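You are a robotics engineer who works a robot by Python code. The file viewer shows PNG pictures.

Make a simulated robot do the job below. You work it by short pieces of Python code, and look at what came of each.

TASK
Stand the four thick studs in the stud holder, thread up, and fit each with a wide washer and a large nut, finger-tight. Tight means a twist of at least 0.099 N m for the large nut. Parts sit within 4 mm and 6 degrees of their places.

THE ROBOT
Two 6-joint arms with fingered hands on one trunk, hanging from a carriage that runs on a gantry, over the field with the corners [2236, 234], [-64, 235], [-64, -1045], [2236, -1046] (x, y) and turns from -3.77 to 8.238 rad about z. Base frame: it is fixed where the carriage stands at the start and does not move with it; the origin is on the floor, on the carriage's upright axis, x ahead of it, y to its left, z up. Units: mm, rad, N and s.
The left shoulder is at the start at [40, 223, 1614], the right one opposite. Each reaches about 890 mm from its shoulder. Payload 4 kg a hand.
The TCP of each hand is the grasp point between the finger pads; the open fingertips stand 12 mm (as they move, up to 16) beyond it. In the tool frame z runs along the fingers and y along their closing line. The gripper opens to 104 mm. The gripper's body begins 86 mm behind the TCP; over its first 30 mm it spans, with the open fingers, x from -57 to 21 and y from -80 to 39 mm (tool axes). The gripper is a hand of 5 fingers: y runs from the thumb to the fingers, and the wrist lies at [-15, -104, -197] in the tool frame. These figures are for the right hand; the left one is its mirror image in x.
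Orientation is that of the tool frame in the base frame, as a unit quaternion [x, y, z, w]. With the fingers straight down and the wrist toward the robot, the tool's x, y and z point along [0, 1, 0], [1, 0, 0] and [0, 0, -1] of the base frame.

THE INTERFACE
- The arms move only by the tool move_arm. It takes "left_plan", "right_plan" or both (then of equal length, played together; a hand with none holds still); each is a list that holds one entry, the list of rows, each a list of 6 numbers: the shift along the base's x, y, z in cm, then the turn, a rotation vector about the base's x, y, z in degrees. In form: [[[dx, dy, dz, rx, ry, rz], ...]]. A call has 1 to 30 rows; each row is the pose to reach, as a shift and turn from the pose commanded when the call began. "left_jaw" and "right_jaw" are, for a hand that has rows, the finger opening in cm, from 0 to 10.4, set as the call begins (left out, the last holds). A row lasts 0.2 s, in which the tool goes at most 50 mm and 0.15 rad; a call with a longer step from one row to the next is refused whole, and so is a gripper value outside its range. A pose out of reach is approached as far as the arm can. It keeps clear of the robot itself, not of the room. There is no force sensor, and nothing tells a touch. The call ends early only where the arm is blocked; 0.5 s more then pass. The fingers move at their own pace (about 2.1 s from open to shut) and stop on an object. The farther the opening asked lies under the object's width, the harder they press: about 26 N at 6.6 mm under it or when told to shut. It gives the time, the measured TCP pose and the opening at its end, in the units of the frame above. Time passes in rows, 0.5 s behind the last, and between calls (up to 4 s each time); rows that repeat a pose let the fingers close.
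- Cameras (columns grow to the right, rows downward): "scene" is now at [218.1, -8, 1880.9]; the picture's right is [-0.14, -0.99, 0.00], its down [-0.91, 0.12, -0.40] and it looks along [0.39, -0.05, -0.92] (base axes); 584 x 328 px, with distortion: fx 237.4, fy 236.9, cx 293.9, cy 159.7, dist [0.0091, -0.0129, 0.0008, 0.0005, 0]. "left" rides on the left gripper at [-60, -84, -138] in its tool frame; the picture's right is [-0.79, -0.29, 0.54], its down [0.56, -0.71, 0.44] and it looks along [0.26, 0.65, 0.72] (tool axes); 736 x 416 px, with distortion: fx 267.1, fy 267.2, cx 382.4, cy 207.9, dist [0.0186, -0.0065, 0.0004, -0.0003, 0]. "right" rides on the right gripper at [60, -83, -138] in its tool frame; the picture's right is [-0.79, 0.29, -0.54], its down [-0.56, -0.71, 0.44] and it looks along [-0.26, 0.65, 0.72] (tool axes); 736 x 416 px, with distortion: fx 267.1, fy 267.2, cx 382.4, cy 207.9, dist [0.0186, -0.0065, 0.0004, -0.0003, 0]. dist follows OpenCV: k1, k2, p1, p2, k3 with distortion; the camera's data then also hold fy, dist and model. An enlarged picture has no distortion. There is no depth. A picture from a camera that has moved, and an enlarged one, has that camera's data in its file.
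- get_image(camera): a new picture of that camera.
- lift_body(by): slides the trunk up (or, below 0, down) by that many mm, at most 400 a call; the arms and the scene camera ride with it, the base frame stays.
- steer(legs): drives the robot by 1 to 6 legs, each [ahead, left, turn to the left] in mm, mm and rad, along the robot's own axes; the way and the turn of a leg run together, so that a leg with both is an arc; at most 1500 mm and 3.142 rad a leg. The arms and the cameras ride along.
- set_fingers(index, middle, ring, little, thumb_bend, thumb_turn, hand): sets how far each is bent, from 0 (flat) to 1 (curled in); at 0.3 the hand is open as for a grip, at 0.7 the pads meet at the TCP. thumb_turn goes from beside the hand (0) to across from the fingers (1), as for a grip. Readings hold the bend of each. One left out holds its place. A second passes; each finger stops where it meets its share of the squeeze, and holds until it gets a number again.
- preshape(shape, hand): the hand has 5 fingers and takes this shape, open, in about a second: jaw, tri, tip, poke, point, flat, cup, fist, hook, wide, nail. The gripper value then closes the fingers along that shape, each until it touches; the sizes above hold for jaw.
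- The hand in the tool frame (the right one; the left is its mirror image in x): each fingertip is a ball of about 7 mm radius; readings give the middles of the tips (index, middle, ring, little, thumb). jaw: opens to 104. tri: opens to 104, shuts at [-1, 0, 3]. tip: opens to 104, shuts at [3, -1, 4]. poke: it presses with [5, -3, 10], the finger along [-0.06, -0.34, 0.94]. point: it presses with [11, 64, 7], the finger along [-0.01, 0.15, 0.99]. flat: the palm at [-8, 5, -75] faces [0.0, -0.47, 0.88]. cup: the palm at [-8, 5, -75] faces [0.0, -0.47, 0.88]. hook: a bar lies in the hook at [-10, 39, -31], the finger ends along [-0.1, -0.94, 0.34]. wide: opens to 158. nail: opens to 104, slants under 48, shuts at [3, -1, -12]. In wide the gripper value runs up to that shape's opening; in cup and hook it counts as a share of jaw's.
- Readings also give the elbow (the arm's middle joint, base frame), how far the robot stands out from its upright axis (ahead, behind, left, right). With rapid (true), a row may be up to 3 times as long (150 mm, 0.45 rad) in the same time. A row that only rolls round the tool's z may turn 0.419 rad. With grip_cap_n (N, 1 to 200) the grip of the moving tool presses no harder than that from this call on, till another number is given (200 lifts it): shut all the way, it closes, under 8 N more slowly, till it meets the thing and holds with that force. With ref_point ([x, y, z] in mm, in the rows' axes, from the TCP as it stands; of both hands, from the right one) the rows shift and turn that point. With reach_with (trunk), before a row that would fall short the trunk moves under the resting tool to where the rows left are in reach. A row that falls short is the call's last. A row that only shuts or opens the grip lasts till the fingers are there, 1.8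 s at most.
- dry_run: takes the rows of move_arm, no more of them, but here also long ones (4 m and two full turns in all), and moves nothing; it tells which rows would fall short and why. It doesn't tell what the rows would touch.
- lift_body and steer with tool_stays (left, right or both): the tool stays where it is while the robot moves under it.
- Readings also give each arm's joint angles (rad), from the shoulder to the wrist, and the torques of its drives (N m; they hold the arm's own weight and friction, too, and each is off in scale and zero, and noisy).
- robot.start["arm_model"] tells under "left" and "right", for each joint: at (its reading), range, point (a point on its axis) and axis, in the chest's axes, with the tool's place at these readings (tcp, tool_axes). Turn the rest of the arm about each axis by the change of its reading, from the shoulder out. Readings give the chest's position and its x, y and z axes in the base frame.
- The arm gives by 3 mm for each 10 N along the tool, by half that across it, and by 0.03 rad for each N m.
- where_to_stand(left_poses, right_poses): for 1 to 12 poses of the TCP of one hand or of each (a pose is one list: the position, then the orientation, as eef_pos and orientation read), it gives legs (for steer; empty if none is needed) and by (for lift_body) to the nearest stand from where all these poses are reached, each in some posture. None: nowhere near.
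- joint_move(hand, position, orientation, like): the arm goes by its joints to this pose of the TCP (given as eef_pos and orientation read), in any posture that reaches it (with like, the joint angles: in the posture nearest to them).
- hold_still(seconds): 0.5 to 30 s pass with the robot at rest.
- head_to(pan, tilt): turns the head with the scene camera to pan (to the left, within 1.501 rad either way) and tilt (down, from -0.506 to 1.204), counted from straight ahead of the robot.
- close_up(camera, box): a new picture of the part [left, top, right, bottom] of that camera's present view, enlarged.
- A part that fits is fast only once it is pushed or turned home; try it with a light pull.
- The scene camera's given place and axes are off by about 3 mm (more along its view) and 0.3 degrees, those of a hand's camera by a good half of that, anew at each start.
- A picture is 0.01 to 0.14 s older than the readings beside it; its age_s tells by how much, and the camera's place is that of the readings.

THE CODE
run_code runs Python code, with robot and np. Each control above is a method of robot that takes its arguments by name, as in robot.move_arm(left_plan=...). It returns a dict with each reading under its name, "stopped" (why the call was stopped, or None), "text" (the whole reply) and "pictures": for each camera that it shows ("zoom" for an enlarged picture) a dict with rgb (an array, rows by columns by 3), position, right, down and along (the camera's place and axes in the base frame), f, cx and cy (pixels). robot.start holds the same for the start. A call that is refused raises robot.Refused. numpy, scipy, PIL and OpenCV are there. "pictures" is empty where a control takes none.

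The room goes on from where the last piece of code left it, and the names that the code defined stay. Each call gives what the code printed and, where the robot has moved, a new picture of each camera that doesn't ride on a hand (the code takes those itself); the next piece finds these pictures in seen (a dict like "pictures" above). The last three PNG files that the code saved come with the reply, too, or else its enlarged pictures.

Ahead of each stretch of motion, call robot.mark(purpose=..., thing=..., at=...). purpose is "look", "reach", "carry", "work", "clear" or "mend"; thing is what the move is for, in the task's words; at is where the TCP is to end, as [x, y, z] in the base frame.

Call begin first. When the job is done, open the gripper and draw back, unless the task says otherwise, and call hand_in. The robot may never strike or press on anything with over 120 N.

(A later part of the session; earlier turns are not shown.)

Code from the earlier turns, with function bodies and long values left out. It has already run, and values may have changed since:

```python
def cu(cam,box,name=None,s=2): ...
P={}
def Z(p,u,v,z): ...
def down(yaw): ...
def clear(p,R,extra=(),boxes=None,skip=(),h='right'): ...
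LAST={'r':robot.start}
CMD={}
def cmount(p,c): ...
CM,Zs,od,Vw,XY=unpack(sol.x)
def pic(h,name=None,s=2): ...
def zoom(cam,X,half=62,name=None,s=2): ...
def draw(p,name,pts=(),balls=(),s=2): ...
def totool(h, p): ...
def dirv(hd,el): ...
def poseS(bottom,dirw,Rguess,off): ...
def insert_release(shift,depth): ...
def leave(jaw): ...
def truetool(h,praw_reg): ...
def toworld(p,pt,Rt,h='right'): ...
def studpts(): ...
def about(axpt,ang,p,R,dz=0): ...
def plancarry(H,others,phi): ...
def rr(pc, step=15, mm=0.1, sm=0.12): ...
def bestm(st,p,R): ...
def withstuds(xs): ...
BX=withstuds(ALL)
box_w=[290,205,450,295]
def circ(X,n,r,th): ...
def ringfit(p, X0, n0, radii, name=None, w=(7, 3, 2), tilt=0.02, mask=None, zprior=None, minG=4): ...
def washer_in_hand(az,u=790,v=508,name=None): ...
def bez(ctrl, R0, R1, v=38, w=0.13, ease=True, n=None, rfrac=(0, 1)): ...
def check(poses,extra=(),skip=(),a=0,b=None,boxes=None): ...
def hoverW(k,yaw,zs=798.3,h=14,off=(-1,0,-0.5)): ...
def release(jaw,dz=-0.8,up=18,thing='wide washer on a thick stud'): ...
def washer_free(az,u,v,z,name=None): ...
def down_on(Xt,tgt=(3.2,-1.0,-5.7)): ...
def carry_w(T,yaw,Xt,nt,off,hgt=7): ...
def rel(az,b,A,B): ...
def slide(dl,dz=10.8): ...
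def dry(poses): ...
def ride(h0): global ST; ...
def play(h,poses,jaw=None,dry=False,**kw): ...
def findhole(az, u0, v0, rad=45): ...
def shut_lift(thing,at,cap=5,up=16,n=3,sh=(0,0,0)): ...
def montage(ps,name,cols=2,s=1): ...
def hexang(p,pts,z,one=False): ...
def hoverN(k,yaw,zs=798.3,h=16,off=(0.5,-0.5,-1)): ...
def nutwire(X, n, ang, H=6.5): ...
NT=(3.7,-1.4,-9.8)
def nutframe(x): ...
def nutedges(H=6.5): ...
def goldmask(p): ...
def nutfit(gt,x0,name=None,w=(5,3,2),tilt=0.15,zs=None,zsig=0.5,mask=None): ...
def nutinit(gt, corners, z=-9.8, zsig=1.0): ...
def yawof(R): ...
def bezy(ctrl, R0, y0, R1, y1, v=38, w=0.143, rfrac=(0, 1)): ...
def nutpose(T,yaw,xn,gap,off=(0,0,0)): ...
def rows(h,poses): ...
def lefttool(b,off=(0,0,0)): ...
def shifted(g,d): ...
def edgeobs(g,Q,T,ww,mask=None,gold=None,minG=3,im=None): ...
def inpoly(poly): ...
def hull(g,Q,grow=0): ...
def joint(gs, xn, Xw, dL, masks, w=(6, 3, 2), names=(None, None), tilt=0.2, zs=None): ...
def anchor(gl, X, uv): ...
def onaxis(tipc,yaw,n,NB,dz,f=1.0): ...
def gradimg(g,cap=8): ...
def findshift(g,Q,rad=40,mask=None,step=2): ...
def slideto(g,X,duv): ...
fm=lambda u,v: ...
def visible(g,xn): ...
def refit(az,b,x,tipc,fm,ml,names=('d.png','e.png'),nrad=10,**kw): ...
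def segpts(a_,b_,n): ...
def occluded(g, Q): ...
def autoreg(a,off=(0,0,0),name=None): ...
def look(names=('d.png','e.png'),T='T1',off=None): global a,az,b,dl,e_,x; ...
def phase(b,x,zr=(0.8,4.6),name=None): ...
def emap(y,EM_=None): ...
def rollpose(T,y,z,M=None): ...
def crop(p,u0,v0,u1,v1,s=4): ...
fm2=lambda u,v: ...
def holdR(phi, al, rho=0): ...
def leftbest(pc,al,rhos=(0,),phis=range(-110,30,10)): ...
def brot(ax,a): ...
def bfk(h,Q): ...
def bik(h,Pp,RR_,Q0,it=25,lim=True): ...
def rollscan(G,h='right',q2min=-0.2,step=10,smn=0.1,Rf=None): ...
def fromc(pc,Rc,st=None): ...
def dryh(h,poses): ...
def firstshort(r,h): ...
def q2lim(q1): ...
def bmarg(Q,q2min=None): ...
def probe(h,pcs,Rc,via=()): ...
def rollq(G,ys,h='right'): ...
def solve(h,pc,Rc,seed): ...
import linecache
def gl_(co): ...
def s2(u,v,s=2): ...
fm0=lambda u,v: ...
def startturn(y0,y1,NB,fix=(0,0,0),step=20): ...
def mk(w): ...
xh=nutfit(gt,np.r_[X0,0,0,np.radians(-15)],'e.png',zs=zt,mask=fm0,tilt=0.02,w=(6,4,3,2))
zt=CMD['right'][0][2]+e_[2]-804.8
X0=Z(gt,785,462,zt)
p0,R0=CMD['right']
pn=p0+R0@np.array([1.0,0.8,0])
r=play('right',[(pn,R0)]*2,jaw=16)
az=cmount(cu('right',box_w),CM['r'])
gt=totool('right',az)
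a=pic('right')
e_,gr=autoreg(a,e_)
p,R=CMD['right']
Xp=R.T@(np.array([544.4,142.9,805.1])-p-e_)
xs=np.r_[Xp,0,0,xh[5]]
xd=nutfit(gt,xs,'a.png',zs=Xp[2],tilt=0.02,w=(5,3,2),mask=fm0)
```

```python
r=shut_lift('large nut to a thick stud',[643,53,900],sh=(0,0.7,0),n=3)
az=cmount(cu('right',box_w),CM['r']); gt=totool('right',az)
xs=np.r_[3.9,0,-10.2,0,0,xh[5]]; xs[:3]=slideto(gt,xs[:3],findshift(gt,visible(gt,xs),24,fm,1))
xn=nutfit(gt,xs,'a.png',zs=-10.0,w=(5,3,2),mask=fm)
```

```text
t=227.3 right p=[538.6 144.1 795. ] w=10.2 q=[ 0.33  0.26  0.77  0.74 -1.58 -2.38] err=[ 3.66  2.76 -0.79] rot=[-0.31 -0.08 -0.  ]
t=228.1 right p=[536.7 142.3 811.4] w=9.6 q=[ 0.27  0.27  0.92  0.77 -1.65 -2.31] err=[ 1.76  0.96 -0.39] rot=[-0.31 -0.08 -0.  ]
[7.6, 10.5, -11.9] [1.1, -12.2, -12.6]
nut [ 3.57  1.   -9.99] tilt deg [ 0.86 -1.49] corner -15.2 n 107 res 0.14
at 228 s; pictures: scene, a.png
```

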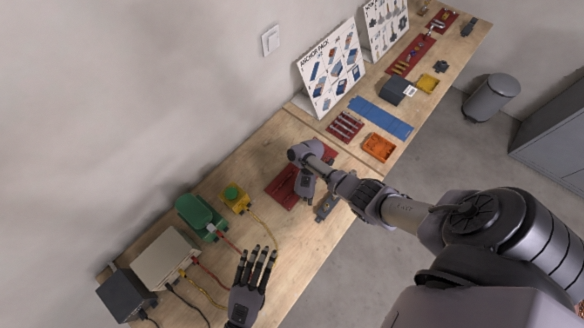

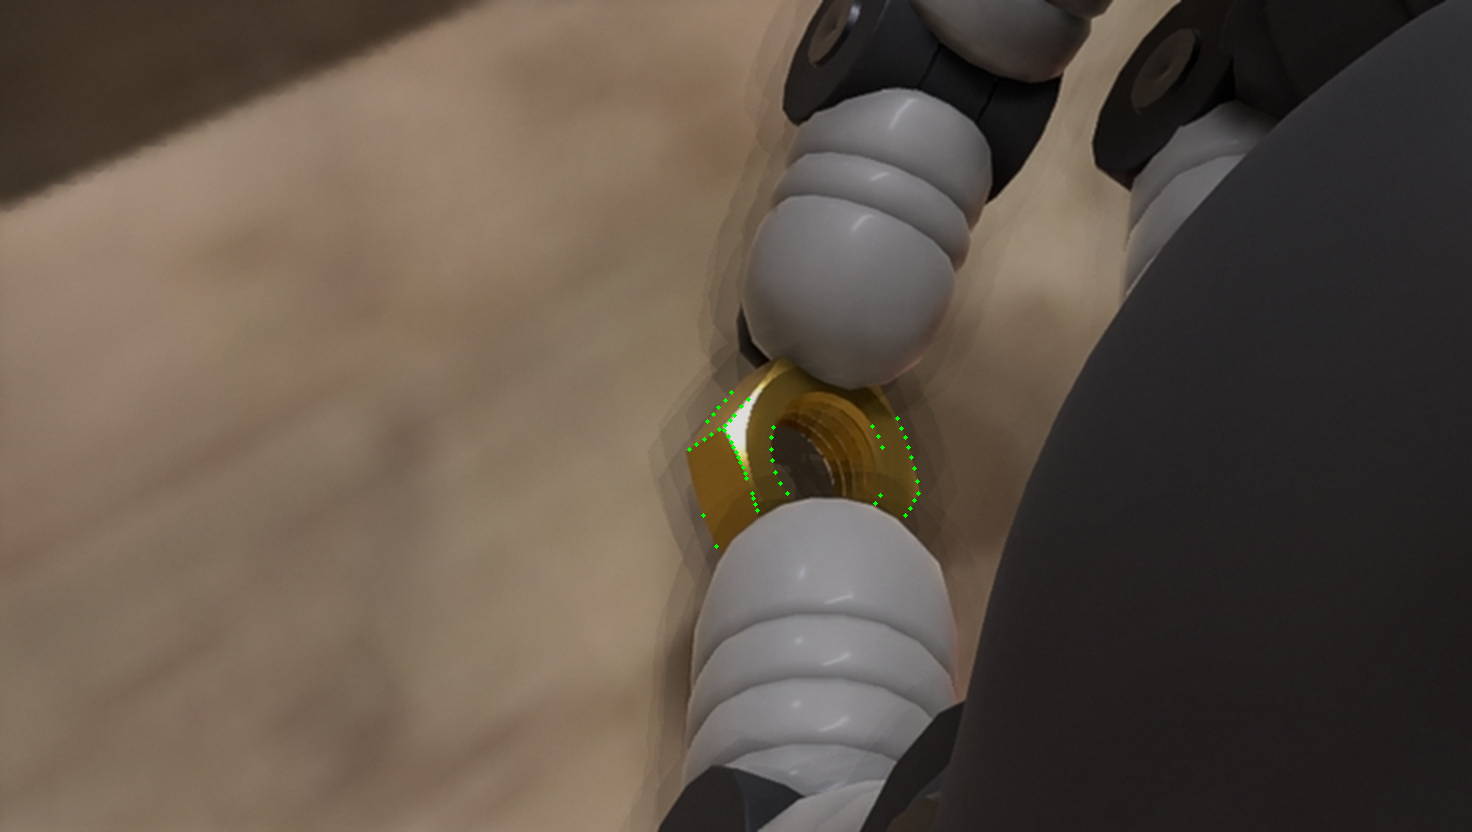

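```python
xv=xn.copy(); xv[3:5]=0
pf,Rf=nutpose('T3',130,xv,3.5,(4.3,1.0,-0.5)); p0,R0=CMD['right']
poses=bezy([p0,p0+[0,5,80],pf+[-55,75,50],pf+[-3,8,32],pf+[0,0,20],pf+[0,0,3]],R0,210,Rf,130,v=42,rfrac=(0.05,1))+[(pf,Rf)]
t=check(poses,[((3,-1,-6),8)],a=1,b=-2); print([clear(p_,R_,boxes=BX,skip=('table','plate'))[:2] for p_,R_ in poses]); tx=dry(poses+[nutpose('T3',y,xn,-2) for y in(110,90,70,50,30)]); print(tx[:200])
if 'short' not in tx:
    r=play('right',poses); print(r['right_fingertips'])
    az=cmount(cu('right',box_w,'a.png'),CM['r']); b=zoom('left',P['T3']+[0,0,3],36); a=pic('right'); e_,_=autoreg(a,(4.3,1,-0.5))
    x,dl=refit(az,b,np.r_[xn,np.zeros(6)],P['T3']-e_,fm,None,nrad=24)
```

```text
13 rows; margin,smin,step (0.32, np.float64(0.179), np.float64(0.19)) clear (8.8, 'stud642', (np.float64(3.0), np.float64(-1.0), np.float64(-6.0)))
[(35.1, 'rack'), (44.4, 'nut522'), (46.4, 'nut522'), (48.0, 'nut522'), (48.5, 'nut522'), (44.9, 'nut582'), (39.4, 'nut582'), (34.2, 'nut582'), (29.9, 'nut582'), (27.9, 'stud642'), (16.0, 'stud642'), (8.5, 'stud642'), (5.7, 'stud642')]
every row is in reach
right fingertips at the last pose, as now bent (base frame): [[651.0, 61.0, 909.0], [649.0, 39.0, 951.0], [656.0, 23.0, 959.0], [661.0, 9.0, 965.0], [634.0, 44.0, 911.0]]
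t=230.9 right p=[644.5  53.1 904. ] w=7.6 q=[-0.68  0.94  1.8   1.41 -0.52 -0.9 ] err=[ 2.72 -0.17 -0.71] rot=[-0.05  0.47  0.24]
[[7.6, 10.5, -11.9], [-9.3, -3.7, -55.6], [-26.4, -6.0, -61.6], [-41.9, -8.9, -67.3], [0.0, -14.0, -12.7]]
true-cmd [ 4.3  -0.32 -1.15] rot [-0.23  0.27  0.27] n 278 res 0.2
depth -3.5 [np.float64(1.8), np.float64(1.5), np.float64(1.1), np.float64(1.1), np.float64(1.0), np.float64(0.9), np.float64(0.7), np.float64(0.7), np.float64(0.6), np.float64(0.6), np.float64(0.6), np.float64(0.6), np.float64(0.6), np.float64(0.6), np.float64(0.5)]
nut [ 3.78 -0.15 -7.67] tilt [-1.5  1.2] corner -9.5 | washer [ 3.69 -0.29  6.7 ] dL [ 5.8   1.71 -0.73] n [102, 31, 55, 27] res 0.31
  world: tip - nut bottom [0.21 0.17 0.13]  nut tilt [0.4 1.9]
at 231 s; pictures: scene, a.png, d.png, e.png
```

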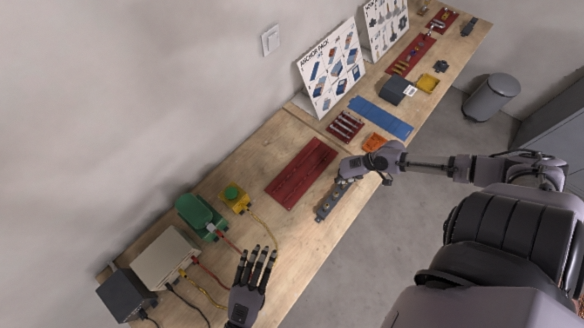

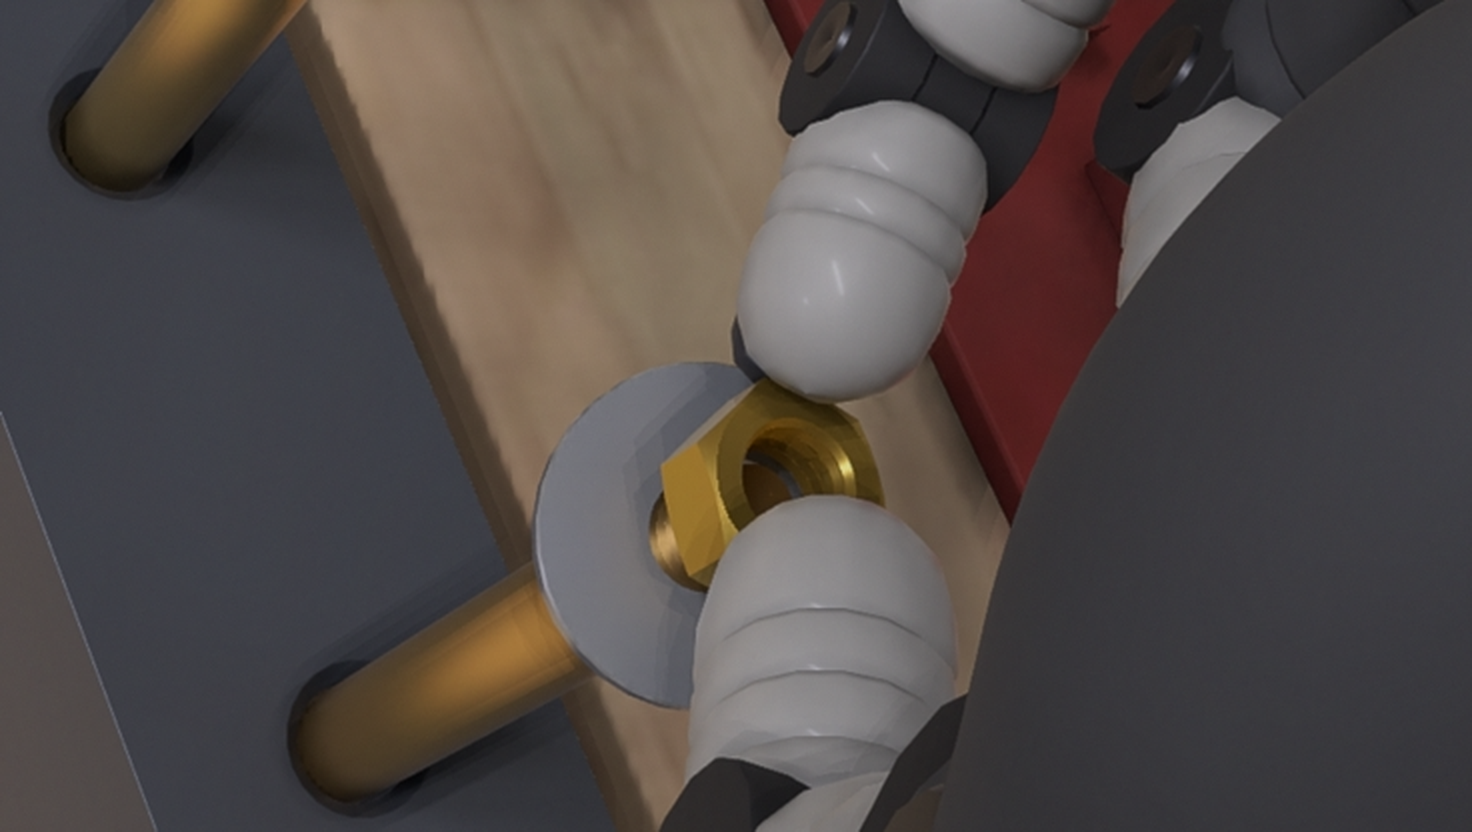

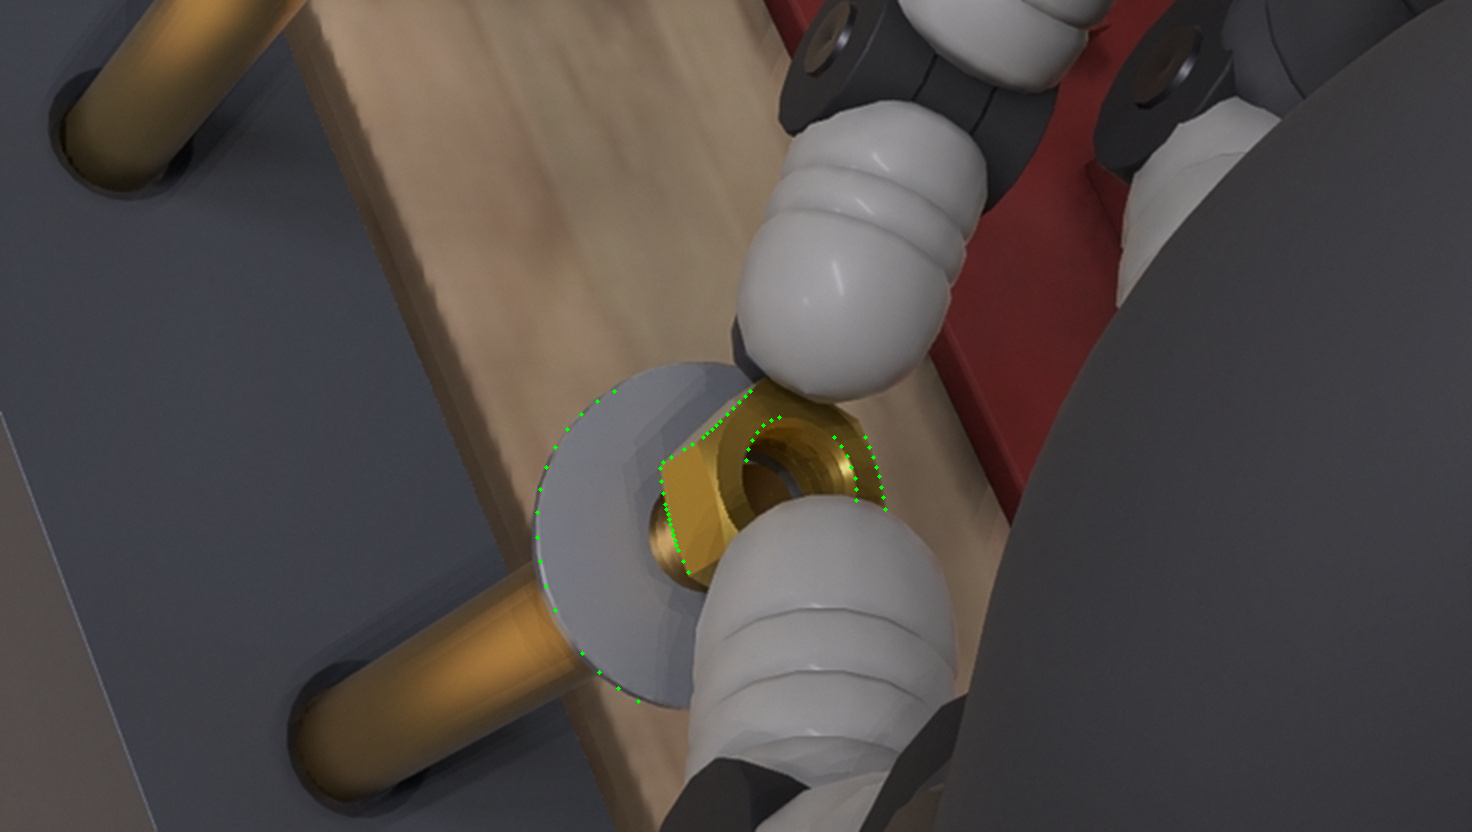

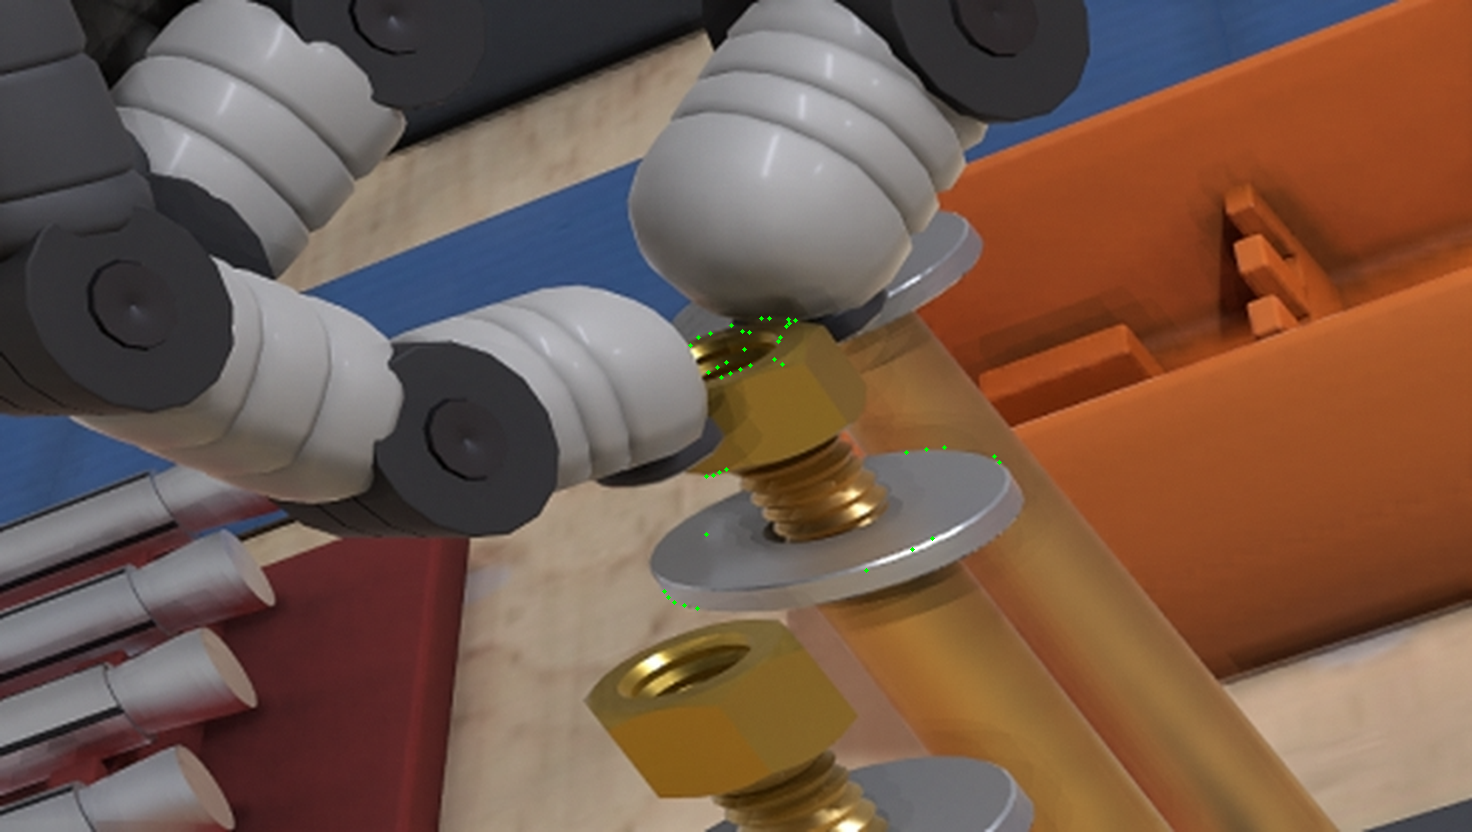

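```python
xn=x[:6]; X,u,v,n=nutframe(xn); NB=X-6.5*n
robot.mark(purpose='work',thing='large nut onto the thick stud',at=[643,50,903])
poses=startturn(130,20,NB,(0,0.4,-1.2),step=22); print(dry(poses)[:60])
r=play('right',poses); a=pic('right'); e_,_=autoreg(a,(2.3,0,-1))
az=cmount(cu('right',box_w,'a.png'),CM['r']); b=zoom('left',P['T3']+[0,0,3],36,'b.png')
```

```text
every row is in reach
right fingertips at the last pose, as 
t=232.6 right p=[647.   48.  903.8] w=7.6 q=[-0.53  0.27  1.81 -0.44 -1.17  1.55] err=[3.72 0.83 0.29] rot=[ 0.6  -0.14  0.2 ]
true-cmd [ 1.72  0.54 -0.84] rot [0.68 0.2  0.72] n 189 res 0.19
at 233 s; pictures: scene, a.png, b.png
```

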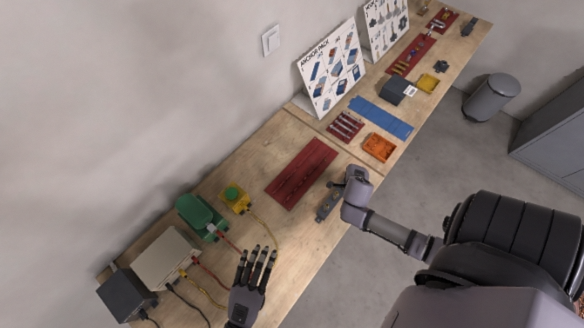

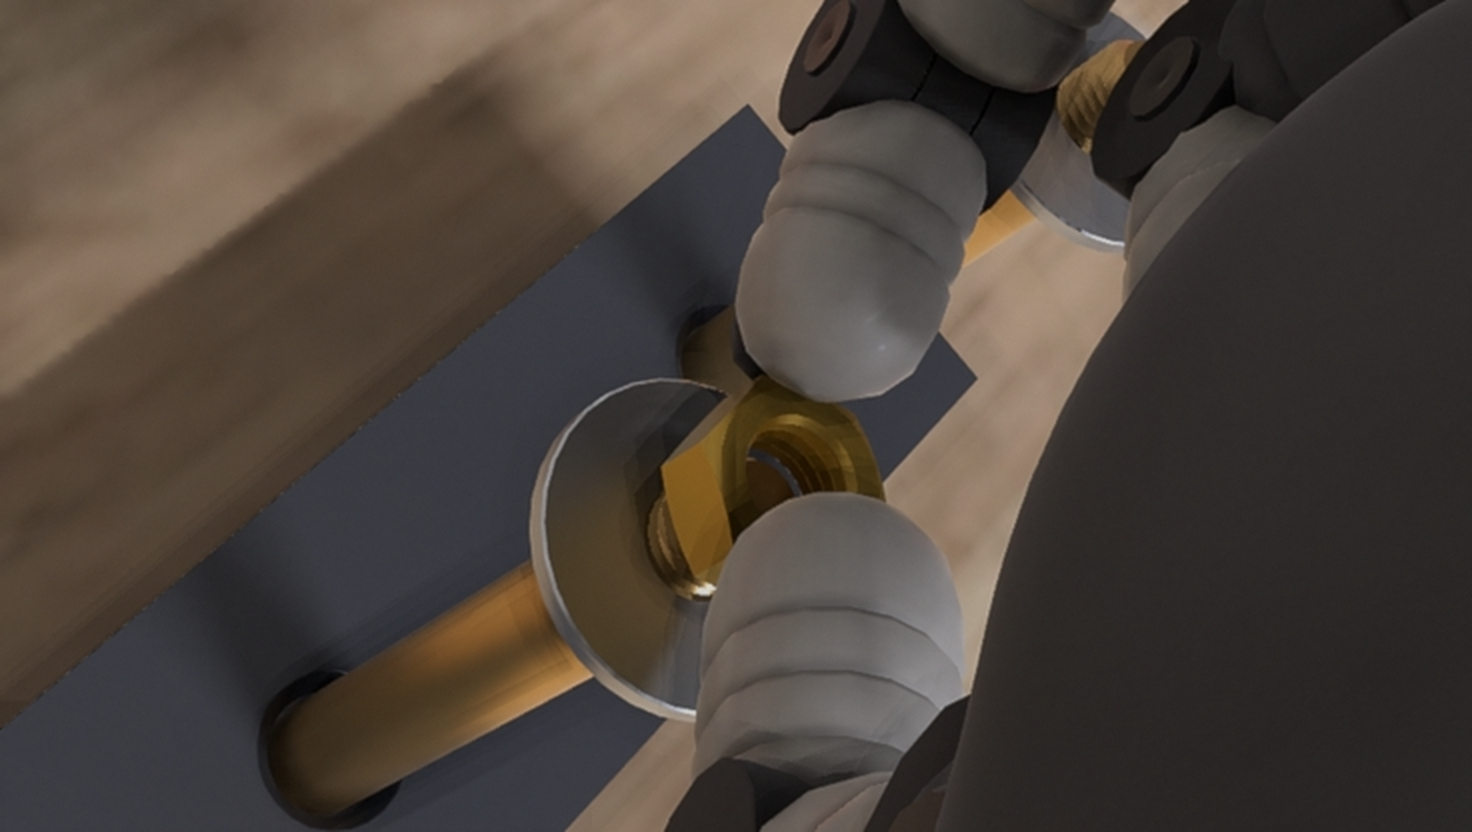

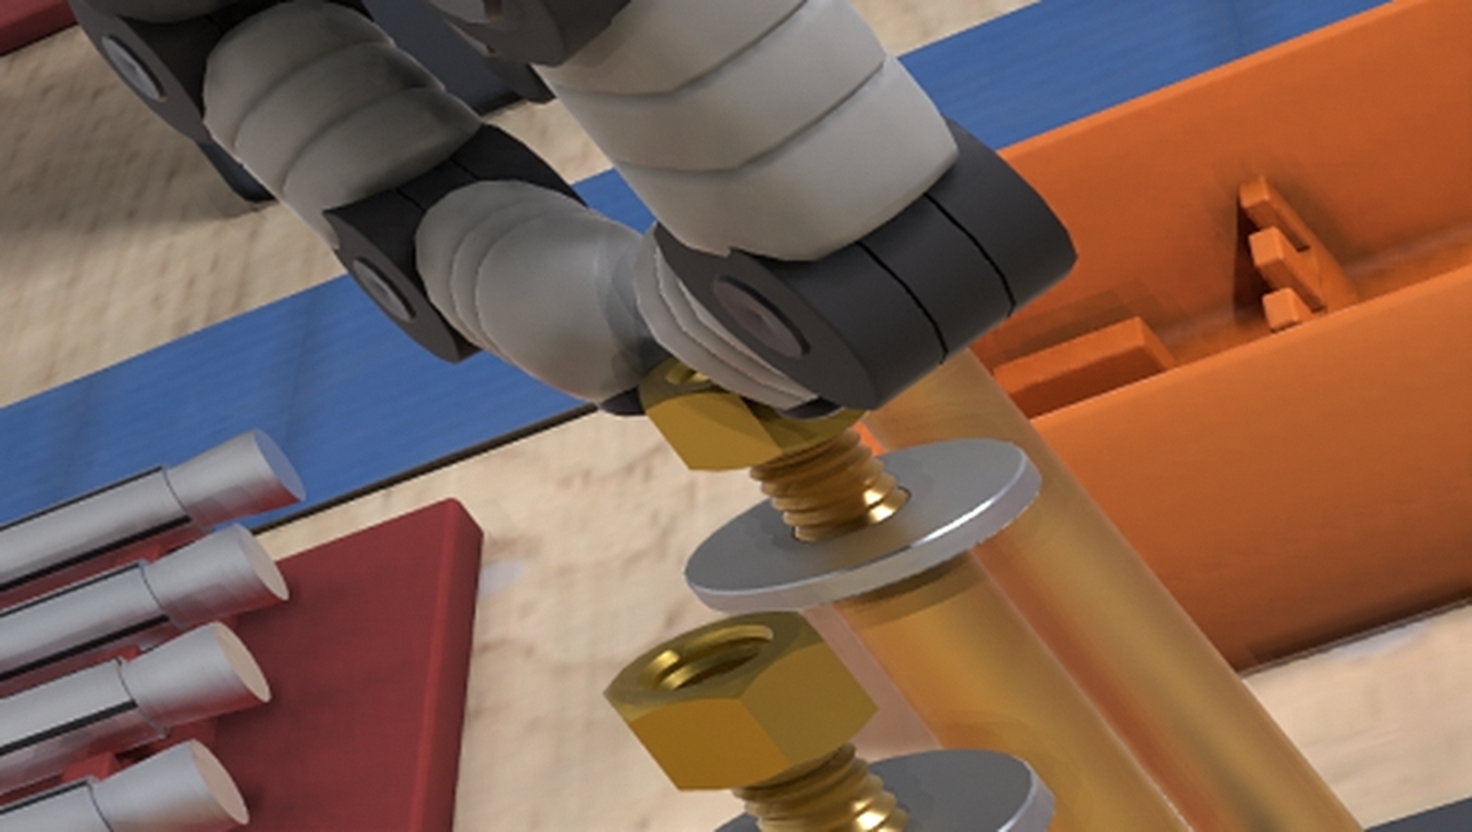

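```python
r=release(22,dz=0.2,up=16,thing='large nut on the thick stud')
BX['nut642']=((P['T3']+[-12,-12,-10]).tolist(),(P['T3']+[12,12,6.5]).tolist())
BX['rail2']=([598,199,790],[776,207,810.5]); BX['rail3']=([598,258,790],[776,267,810.5])
b=zoom('left',P['T3']+[0,0,3],40,'a.png'); bl=zoom('left',P['N4'],22,'b.png'); bs=zoom('scene',P['N4'],16,'c.png')
```

```text
t=234.6 right p=[644.6  47.5 918.1] w=22.0 q=[-0.54  0.29  1.86 -0.42 -1.22  1.54] err=[ 1.32  0.33 -1.61] rot=[ 0.19 -0.13  0.11]
at 235 s; pictures: scene, a.png, b.png, c.png
```

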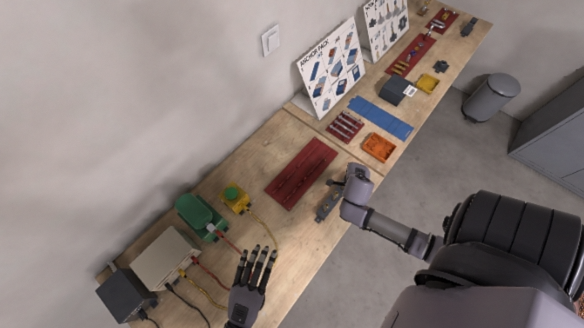

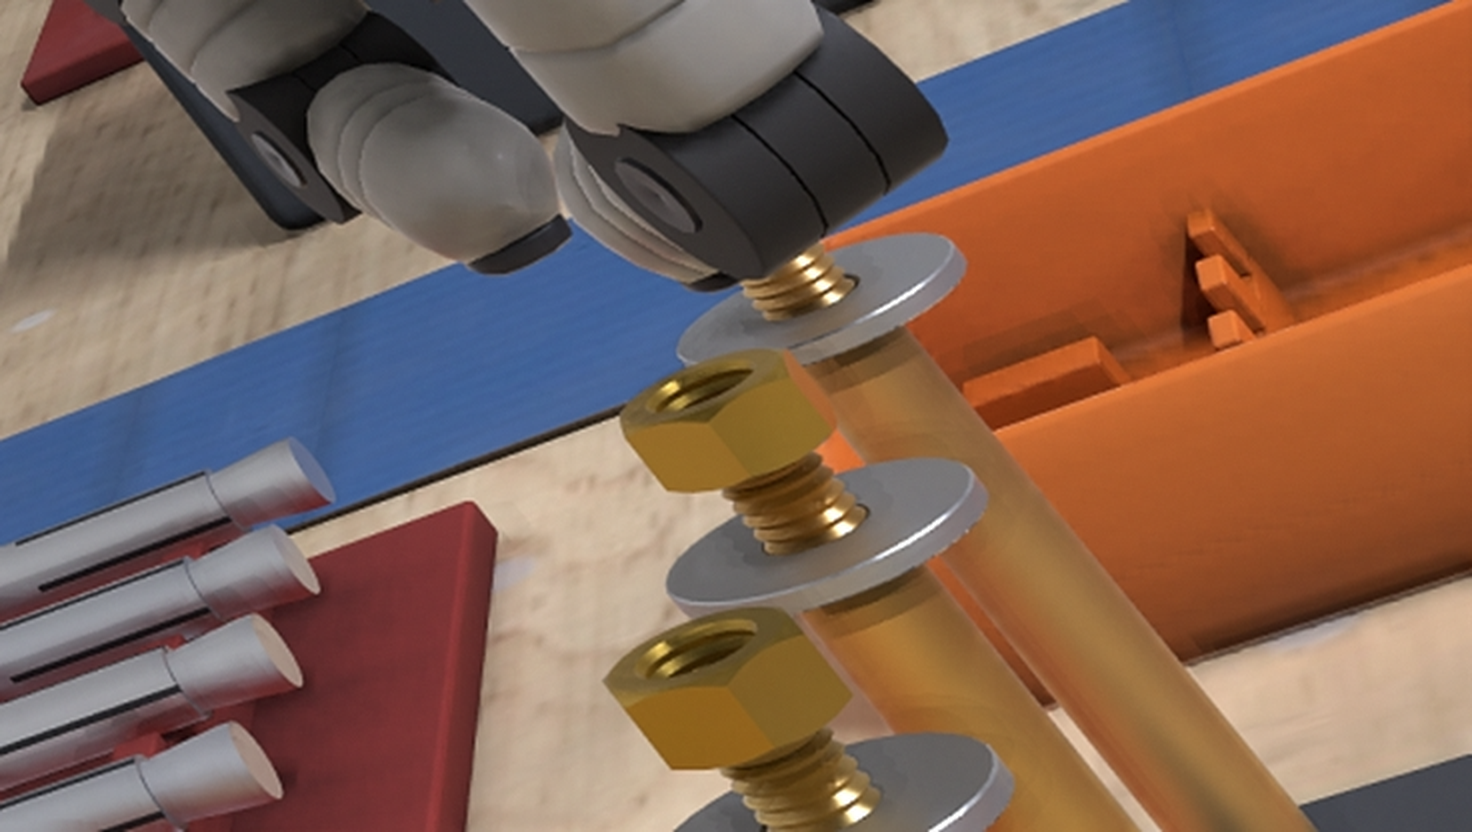

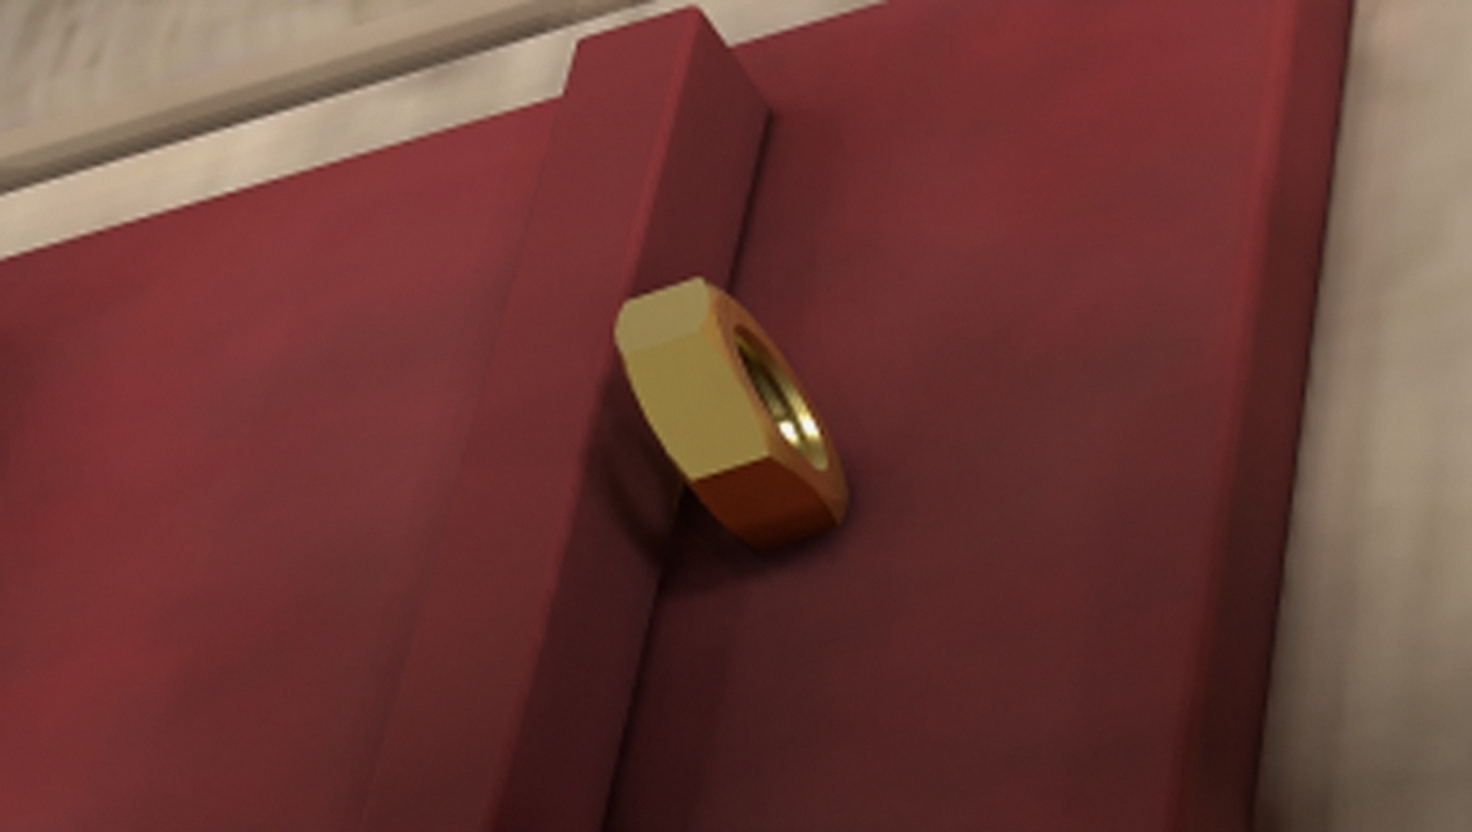

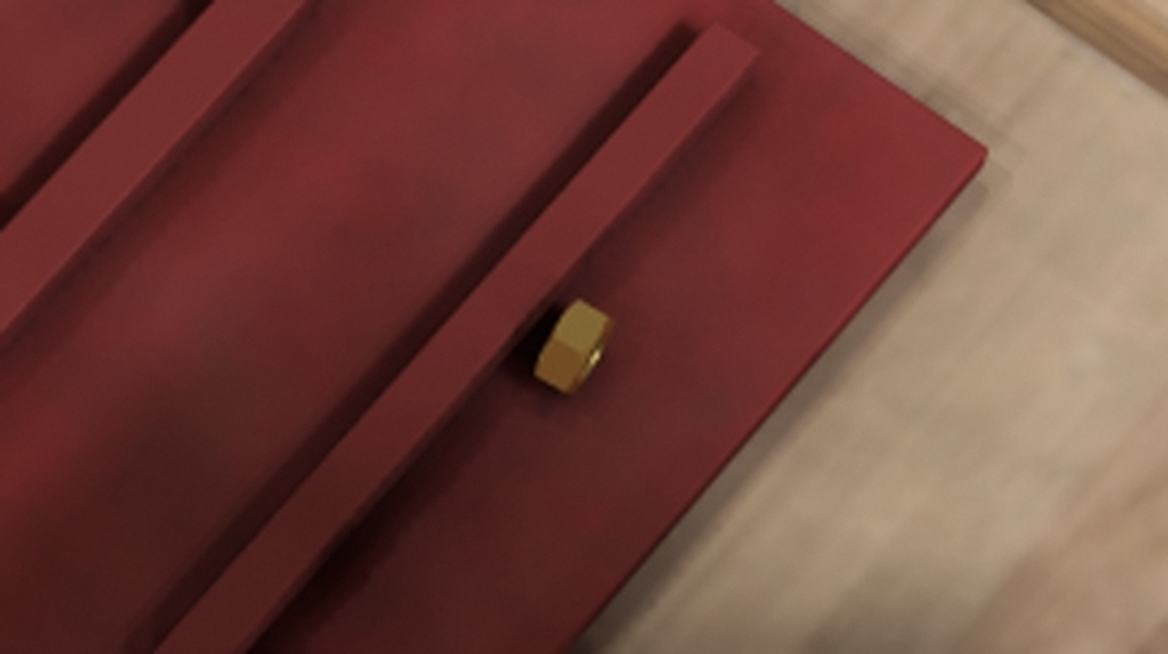

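```python
for nm_,uv,z_ in [('rail foot far',(772,108),803.3),('rail foot near',(606,830),803.3),('plate edge',(1290,10),803.3),('plate edge',(1172,825),803.3),('nut foot -y',(835,527),803.3),('nut foot +y',(762,549),803.3),
                  ('top -x -y',(702,329),816.3),('top -x +y',(629,352),816.3),('top +x -y',(700,277),816.3),('top +x +y',(627,300),816.3)]:
    print(nm_,Z(bl,*uv,z_))
F=Z(bl,772,108,803.3)
for z_ in(809,810,811,812,813): print(z_,Z(bl,697,7,z_)-F,Z(bl,578,42,z_)-F)
print('scene'); 
for nm_,uv,z_ in [('pFR',(987,150),803.3),('rail end -y',(757,50),811),('rail end +y',(716,22),811),('top',(586,320),816.3),('c1',(580,298),816.3),('c2',(612,318),816.3)]: print(nm_,Z(bs,*uv,z_))
for l_ in []: pass
ft=[(k_,ln) for k_ in range(1,150) for ln in linecache.getlines('code%d'%k_) if 'preshape' in ln]; print(ft)
```

```text
rail foot far [779.45 200.96 803.3 ]
rail foot near [685.03 200.69 803.3 ]
plate edge [771.74 164.64 803.3 ]
plate edge [670.28 165.04 803.3 ]
nut foot -y [716.17 189.7  803.3 ]
nut foot +y [715.73 194.39 803.3 ]
top -x -y [716.49 189.41 816.3 ]
top -x +y [716.06 194.18 816.3 ]
top +x -y [723.91 190.44 816.3 ]
top +x +y [723.5  195.27 816.3 ]
809 [5.05 2.07 5.7 ] [ 5.08 10.83  5.7 ]
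810 [2.38 1.06 6.7 ] [2.41 9.78 6.7 ]
811 [-0.28  0.04  7.7 ] [-0.25  8.73  7.7 ]
812 [-2.95 -0.98  8.7 ] [-2.92  7.68  8.7 ]
813 [-5.62 -1.99  9.7 ] [-5.59  6.63  9.7 ]
scene
pFR [785.44 162.22 803.3 ]
rail end -y [772.75 198.09 811.  ]
rail end +y [772.72 205.86 811.  ]
top [715.35 189.27 816.3 ]
c1 [717.78 192.18 816.3 ]
c2 [718.14 186.47 816.3 ]
[(23, "r=upd(robot.preshape(shape='tri',hand='right')); print(r['right_fingertips'],r['right_bend'])\n"), (46, "r=upd(robot.preshape(shape='nail',hand='right')); print(r['right_fingertips'],r['right_bend'])\n"), (50, "r=upd(robot.preshape(shape='tri',hand='right'))\n"), (59, "r=upd(robot.preshape(shape='nail',hand='right'))\n")]
at 235 s; pictures: none, as the robot has not moved
```

```python
P['N4']=np.array([716.5,190.7,809.8])
IT=np.array([9,33,6.]); Rf=down(21); pf=np.array([715,204,833.])-Rf@IT-[2,0.5,-1]; p0,R0=CMD['right']
poses=bez([p0,p0+[5,40,20],pf+[-5,-10,70],pf],R0,Rf,v=45)
t=check(poses,[((9,33,6),8),((0,-35,6),10)],a=0); tx=dry(poses+[(pf-[0,0,32],Rf)]); print(tx[:100])
if 'short' not in tx:
    robot.mark(purpose='reach',thing='large nut standing on its edge',at=(pf-[0,0,13]).round().tolist())
    r=play('right',poses,jaw=54); print(r['right_fingertips'])
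    a=pic('right'); e_,gr=autoreg(a,(2,0.5,-1),'d.png'); bl=zoom('left',P['N4']+[0,4,12],34,'b.png')
```

```text
6 rows; margin,smin,step (0.53, np.float64(0.371), np.float64(0.2)) clear (9.0, 'nut642', (np.float64(0.0), np.float64(-35.0), np.float64(6.0)))
every row is in reach
right fingertips at the last pose, as now bent (base frame): [[701.0, 197.0, 8
t=236.2 right p=[686.8 186.7 839.1] w=54.0 q=[-0.04  0.26  1.19 -0.42 -0.98  1.48] err=[ 1.38  3.43 -0.9 ] rot=[-0.09  0.06 -0.06]
[[9.1, 32.3, -7.8], [-10.3, -3.9, -46.7], [-24.8, -7.1, -55.0], [-41.7, -9.4, -61.9], [0.9, -33.7, -9.2]]
true-cmd [ 1.19  1.64 -1.54] rot [-0.26  0.41  0.1 ] n 84 res 0.13
at 236 s; pictures: scene, d.png, b.png
```

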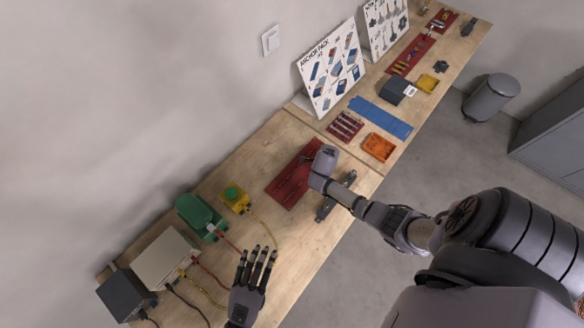

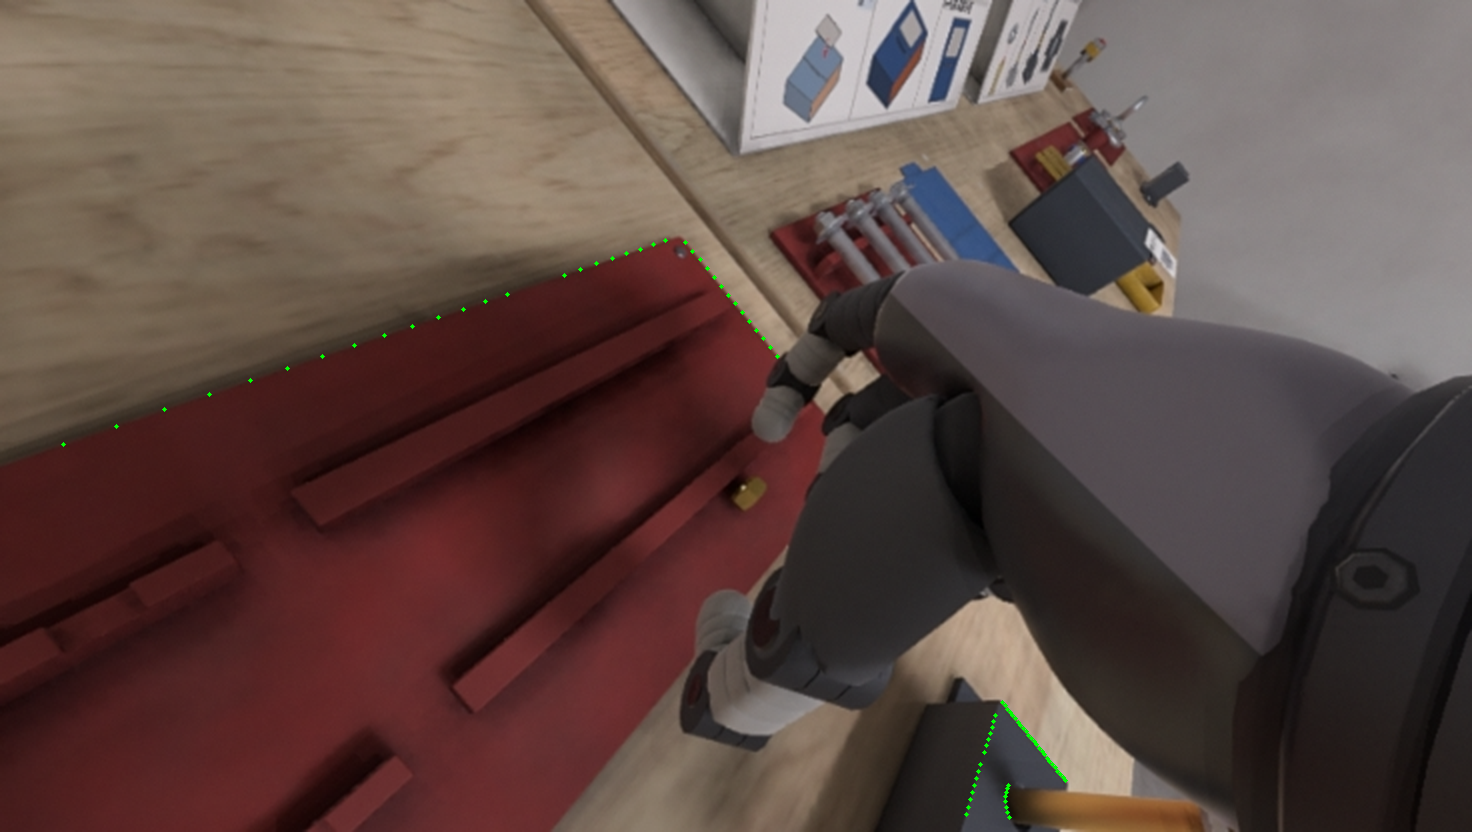

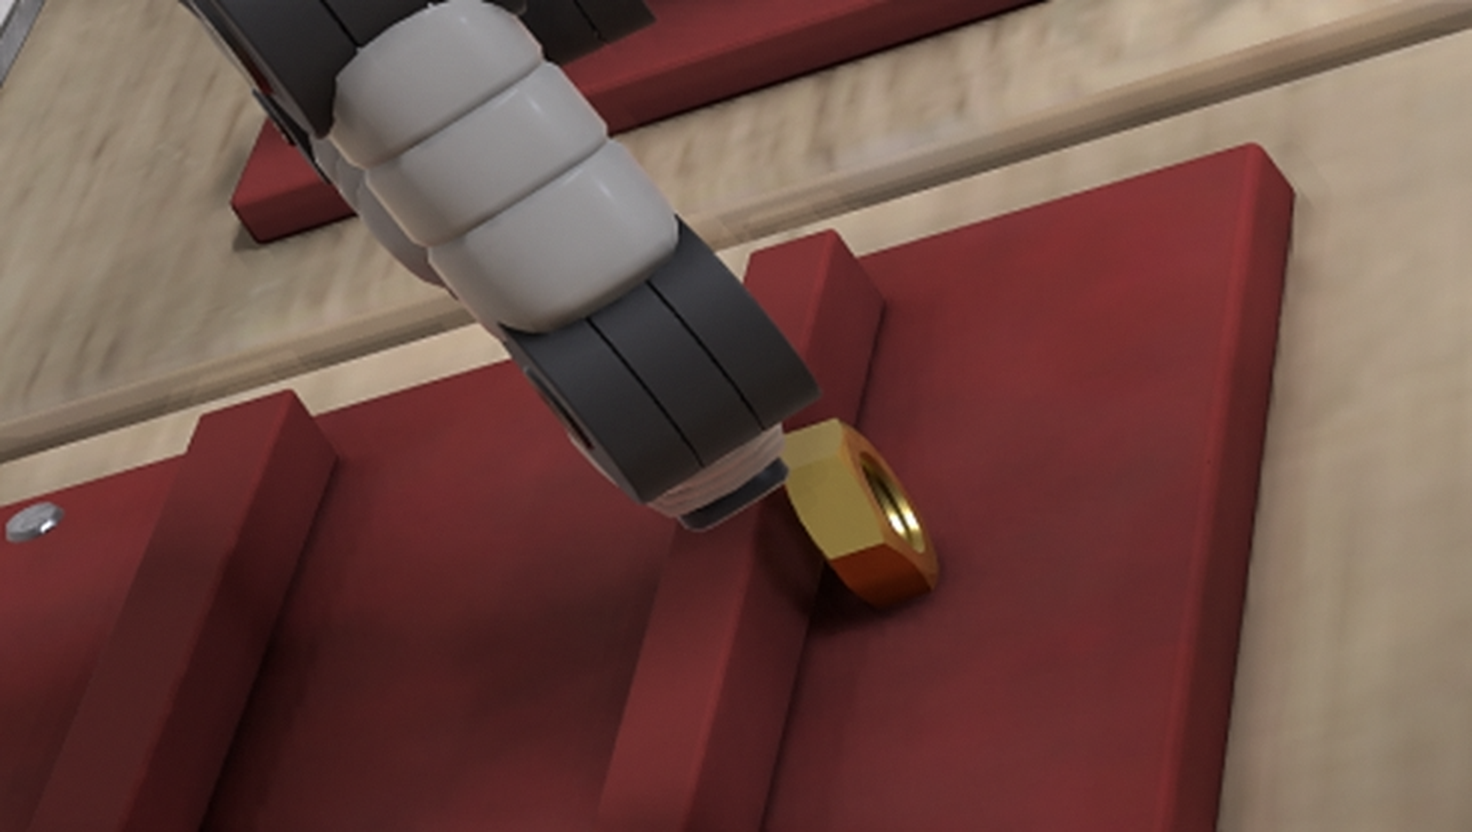

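```python
az=cmount(cu('right',[330,190,430,260]),CM['r']); p,R=CMD['right']
gw=toworld(az,*truetool('right',gr))
pt,Rt=truetool('right',gr); print(pt, pt+Rt@np.array(LAST['r']['right_fingertips'][0]))
ax_=dirv(98,0); wire=nutwire(P['N4']+3.25*ax_,ax_,8)
draw(gw,'a.png',pts=wire[::2]+[np.array([x_,y_,811]) for x_ in np.arange(690,740,3) for y_ in(199.2,207.2)],balls=[(pt+Rt@np.array(LAST['r']['right_fingertips'][0]),7)])
```

```text
[686.61 184.91 838.46] [713.52 205.06 845.97]
at 236 s; pictures: a.png
```

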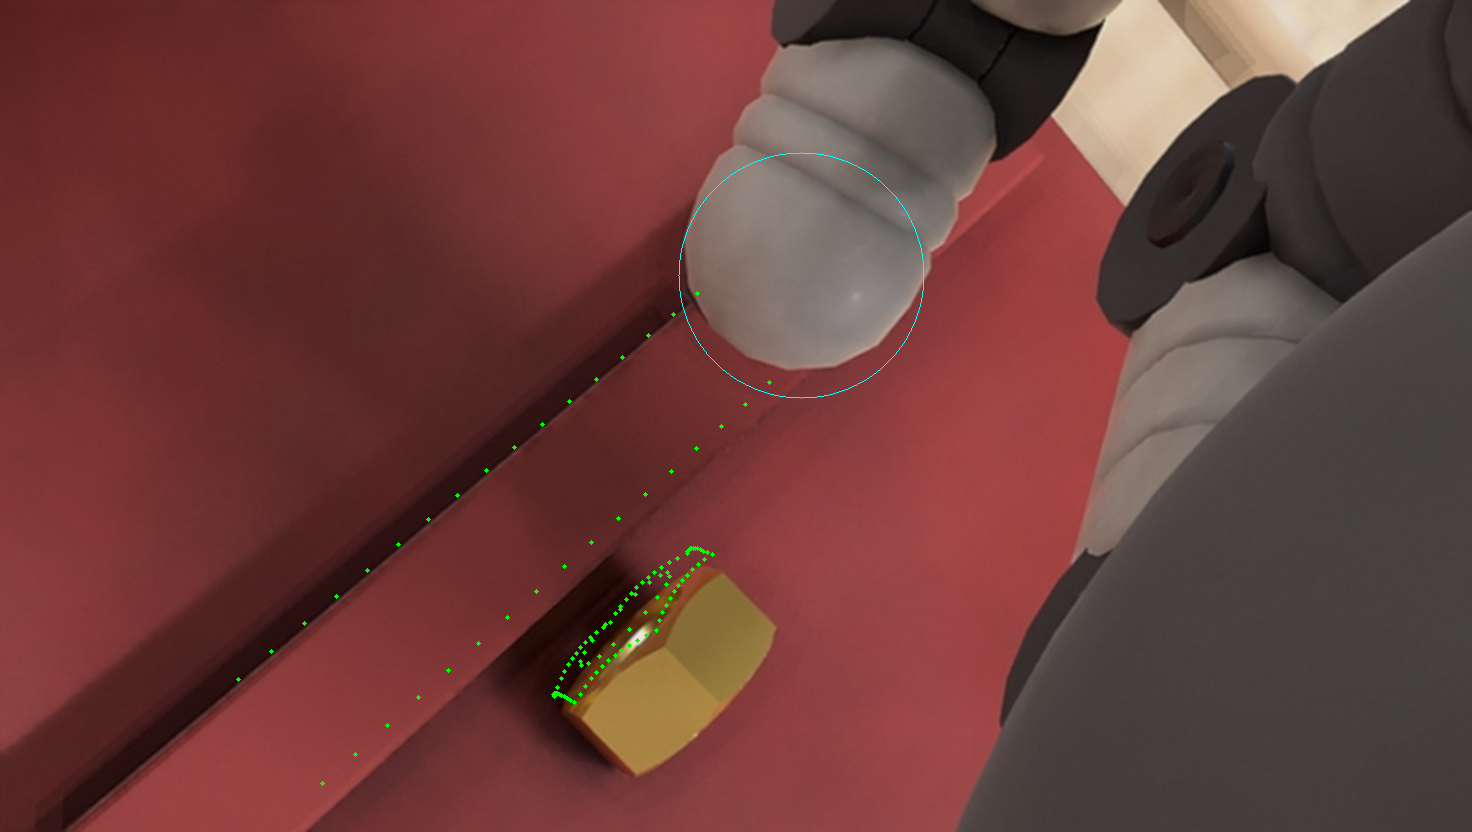

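```python
Ct=Z(gw,721,637,816.3); Bc=Z(gw,808,252,846.2); print('nut top',Ct,'ball',Bc)
d_=dirv(98-180,0); p0,R0=CMD['right']
def at(s_,z_): return (p0+np.r_[(Ct+d_*s_)[:2],z_]-Bc,R0)
# the ball meets the top edge about 8.3 mm before the nut's middle
poses=[at(-13,832),at(-12.5,823),at(-11.5,821.0)]
r=play('right',poses); print(r['right_fingertips'])
a=pic('right'); e_,gr=autoreg(a,e_); az=cmount(cu('right',[330,190,430,260],'a.png'),CM['r']); bl=zoom('left',P['N4']+[0,4,6],34,'b.png')
```

```text
nut top [716.16 189.48 816.3 ] ball [714.86 205.8  846.2 ]
t=237.2 right p=[687.8 180.2 814.7] w=54.0 q=[-0.02  0.25  1.07 -0.47 -0.89  1.53] err=[ 2.68  1.86 -0.1 ] rot=[ 0.    0.   -0.06]
[[9.1, 32.3, -7.8], [-10.3, -3.9, -46.7], [-24.8, -7.1, -55.0], [-41.7, -9.4, -61.9], [0.9, -33.7, -9.2]]
true-cmd [-0.18  0.62 -1.36] rot [ 0.52 -0.01 -0.08] n 62 res 0.15
at 237 s; pictures: scene, a.png, b.png
```

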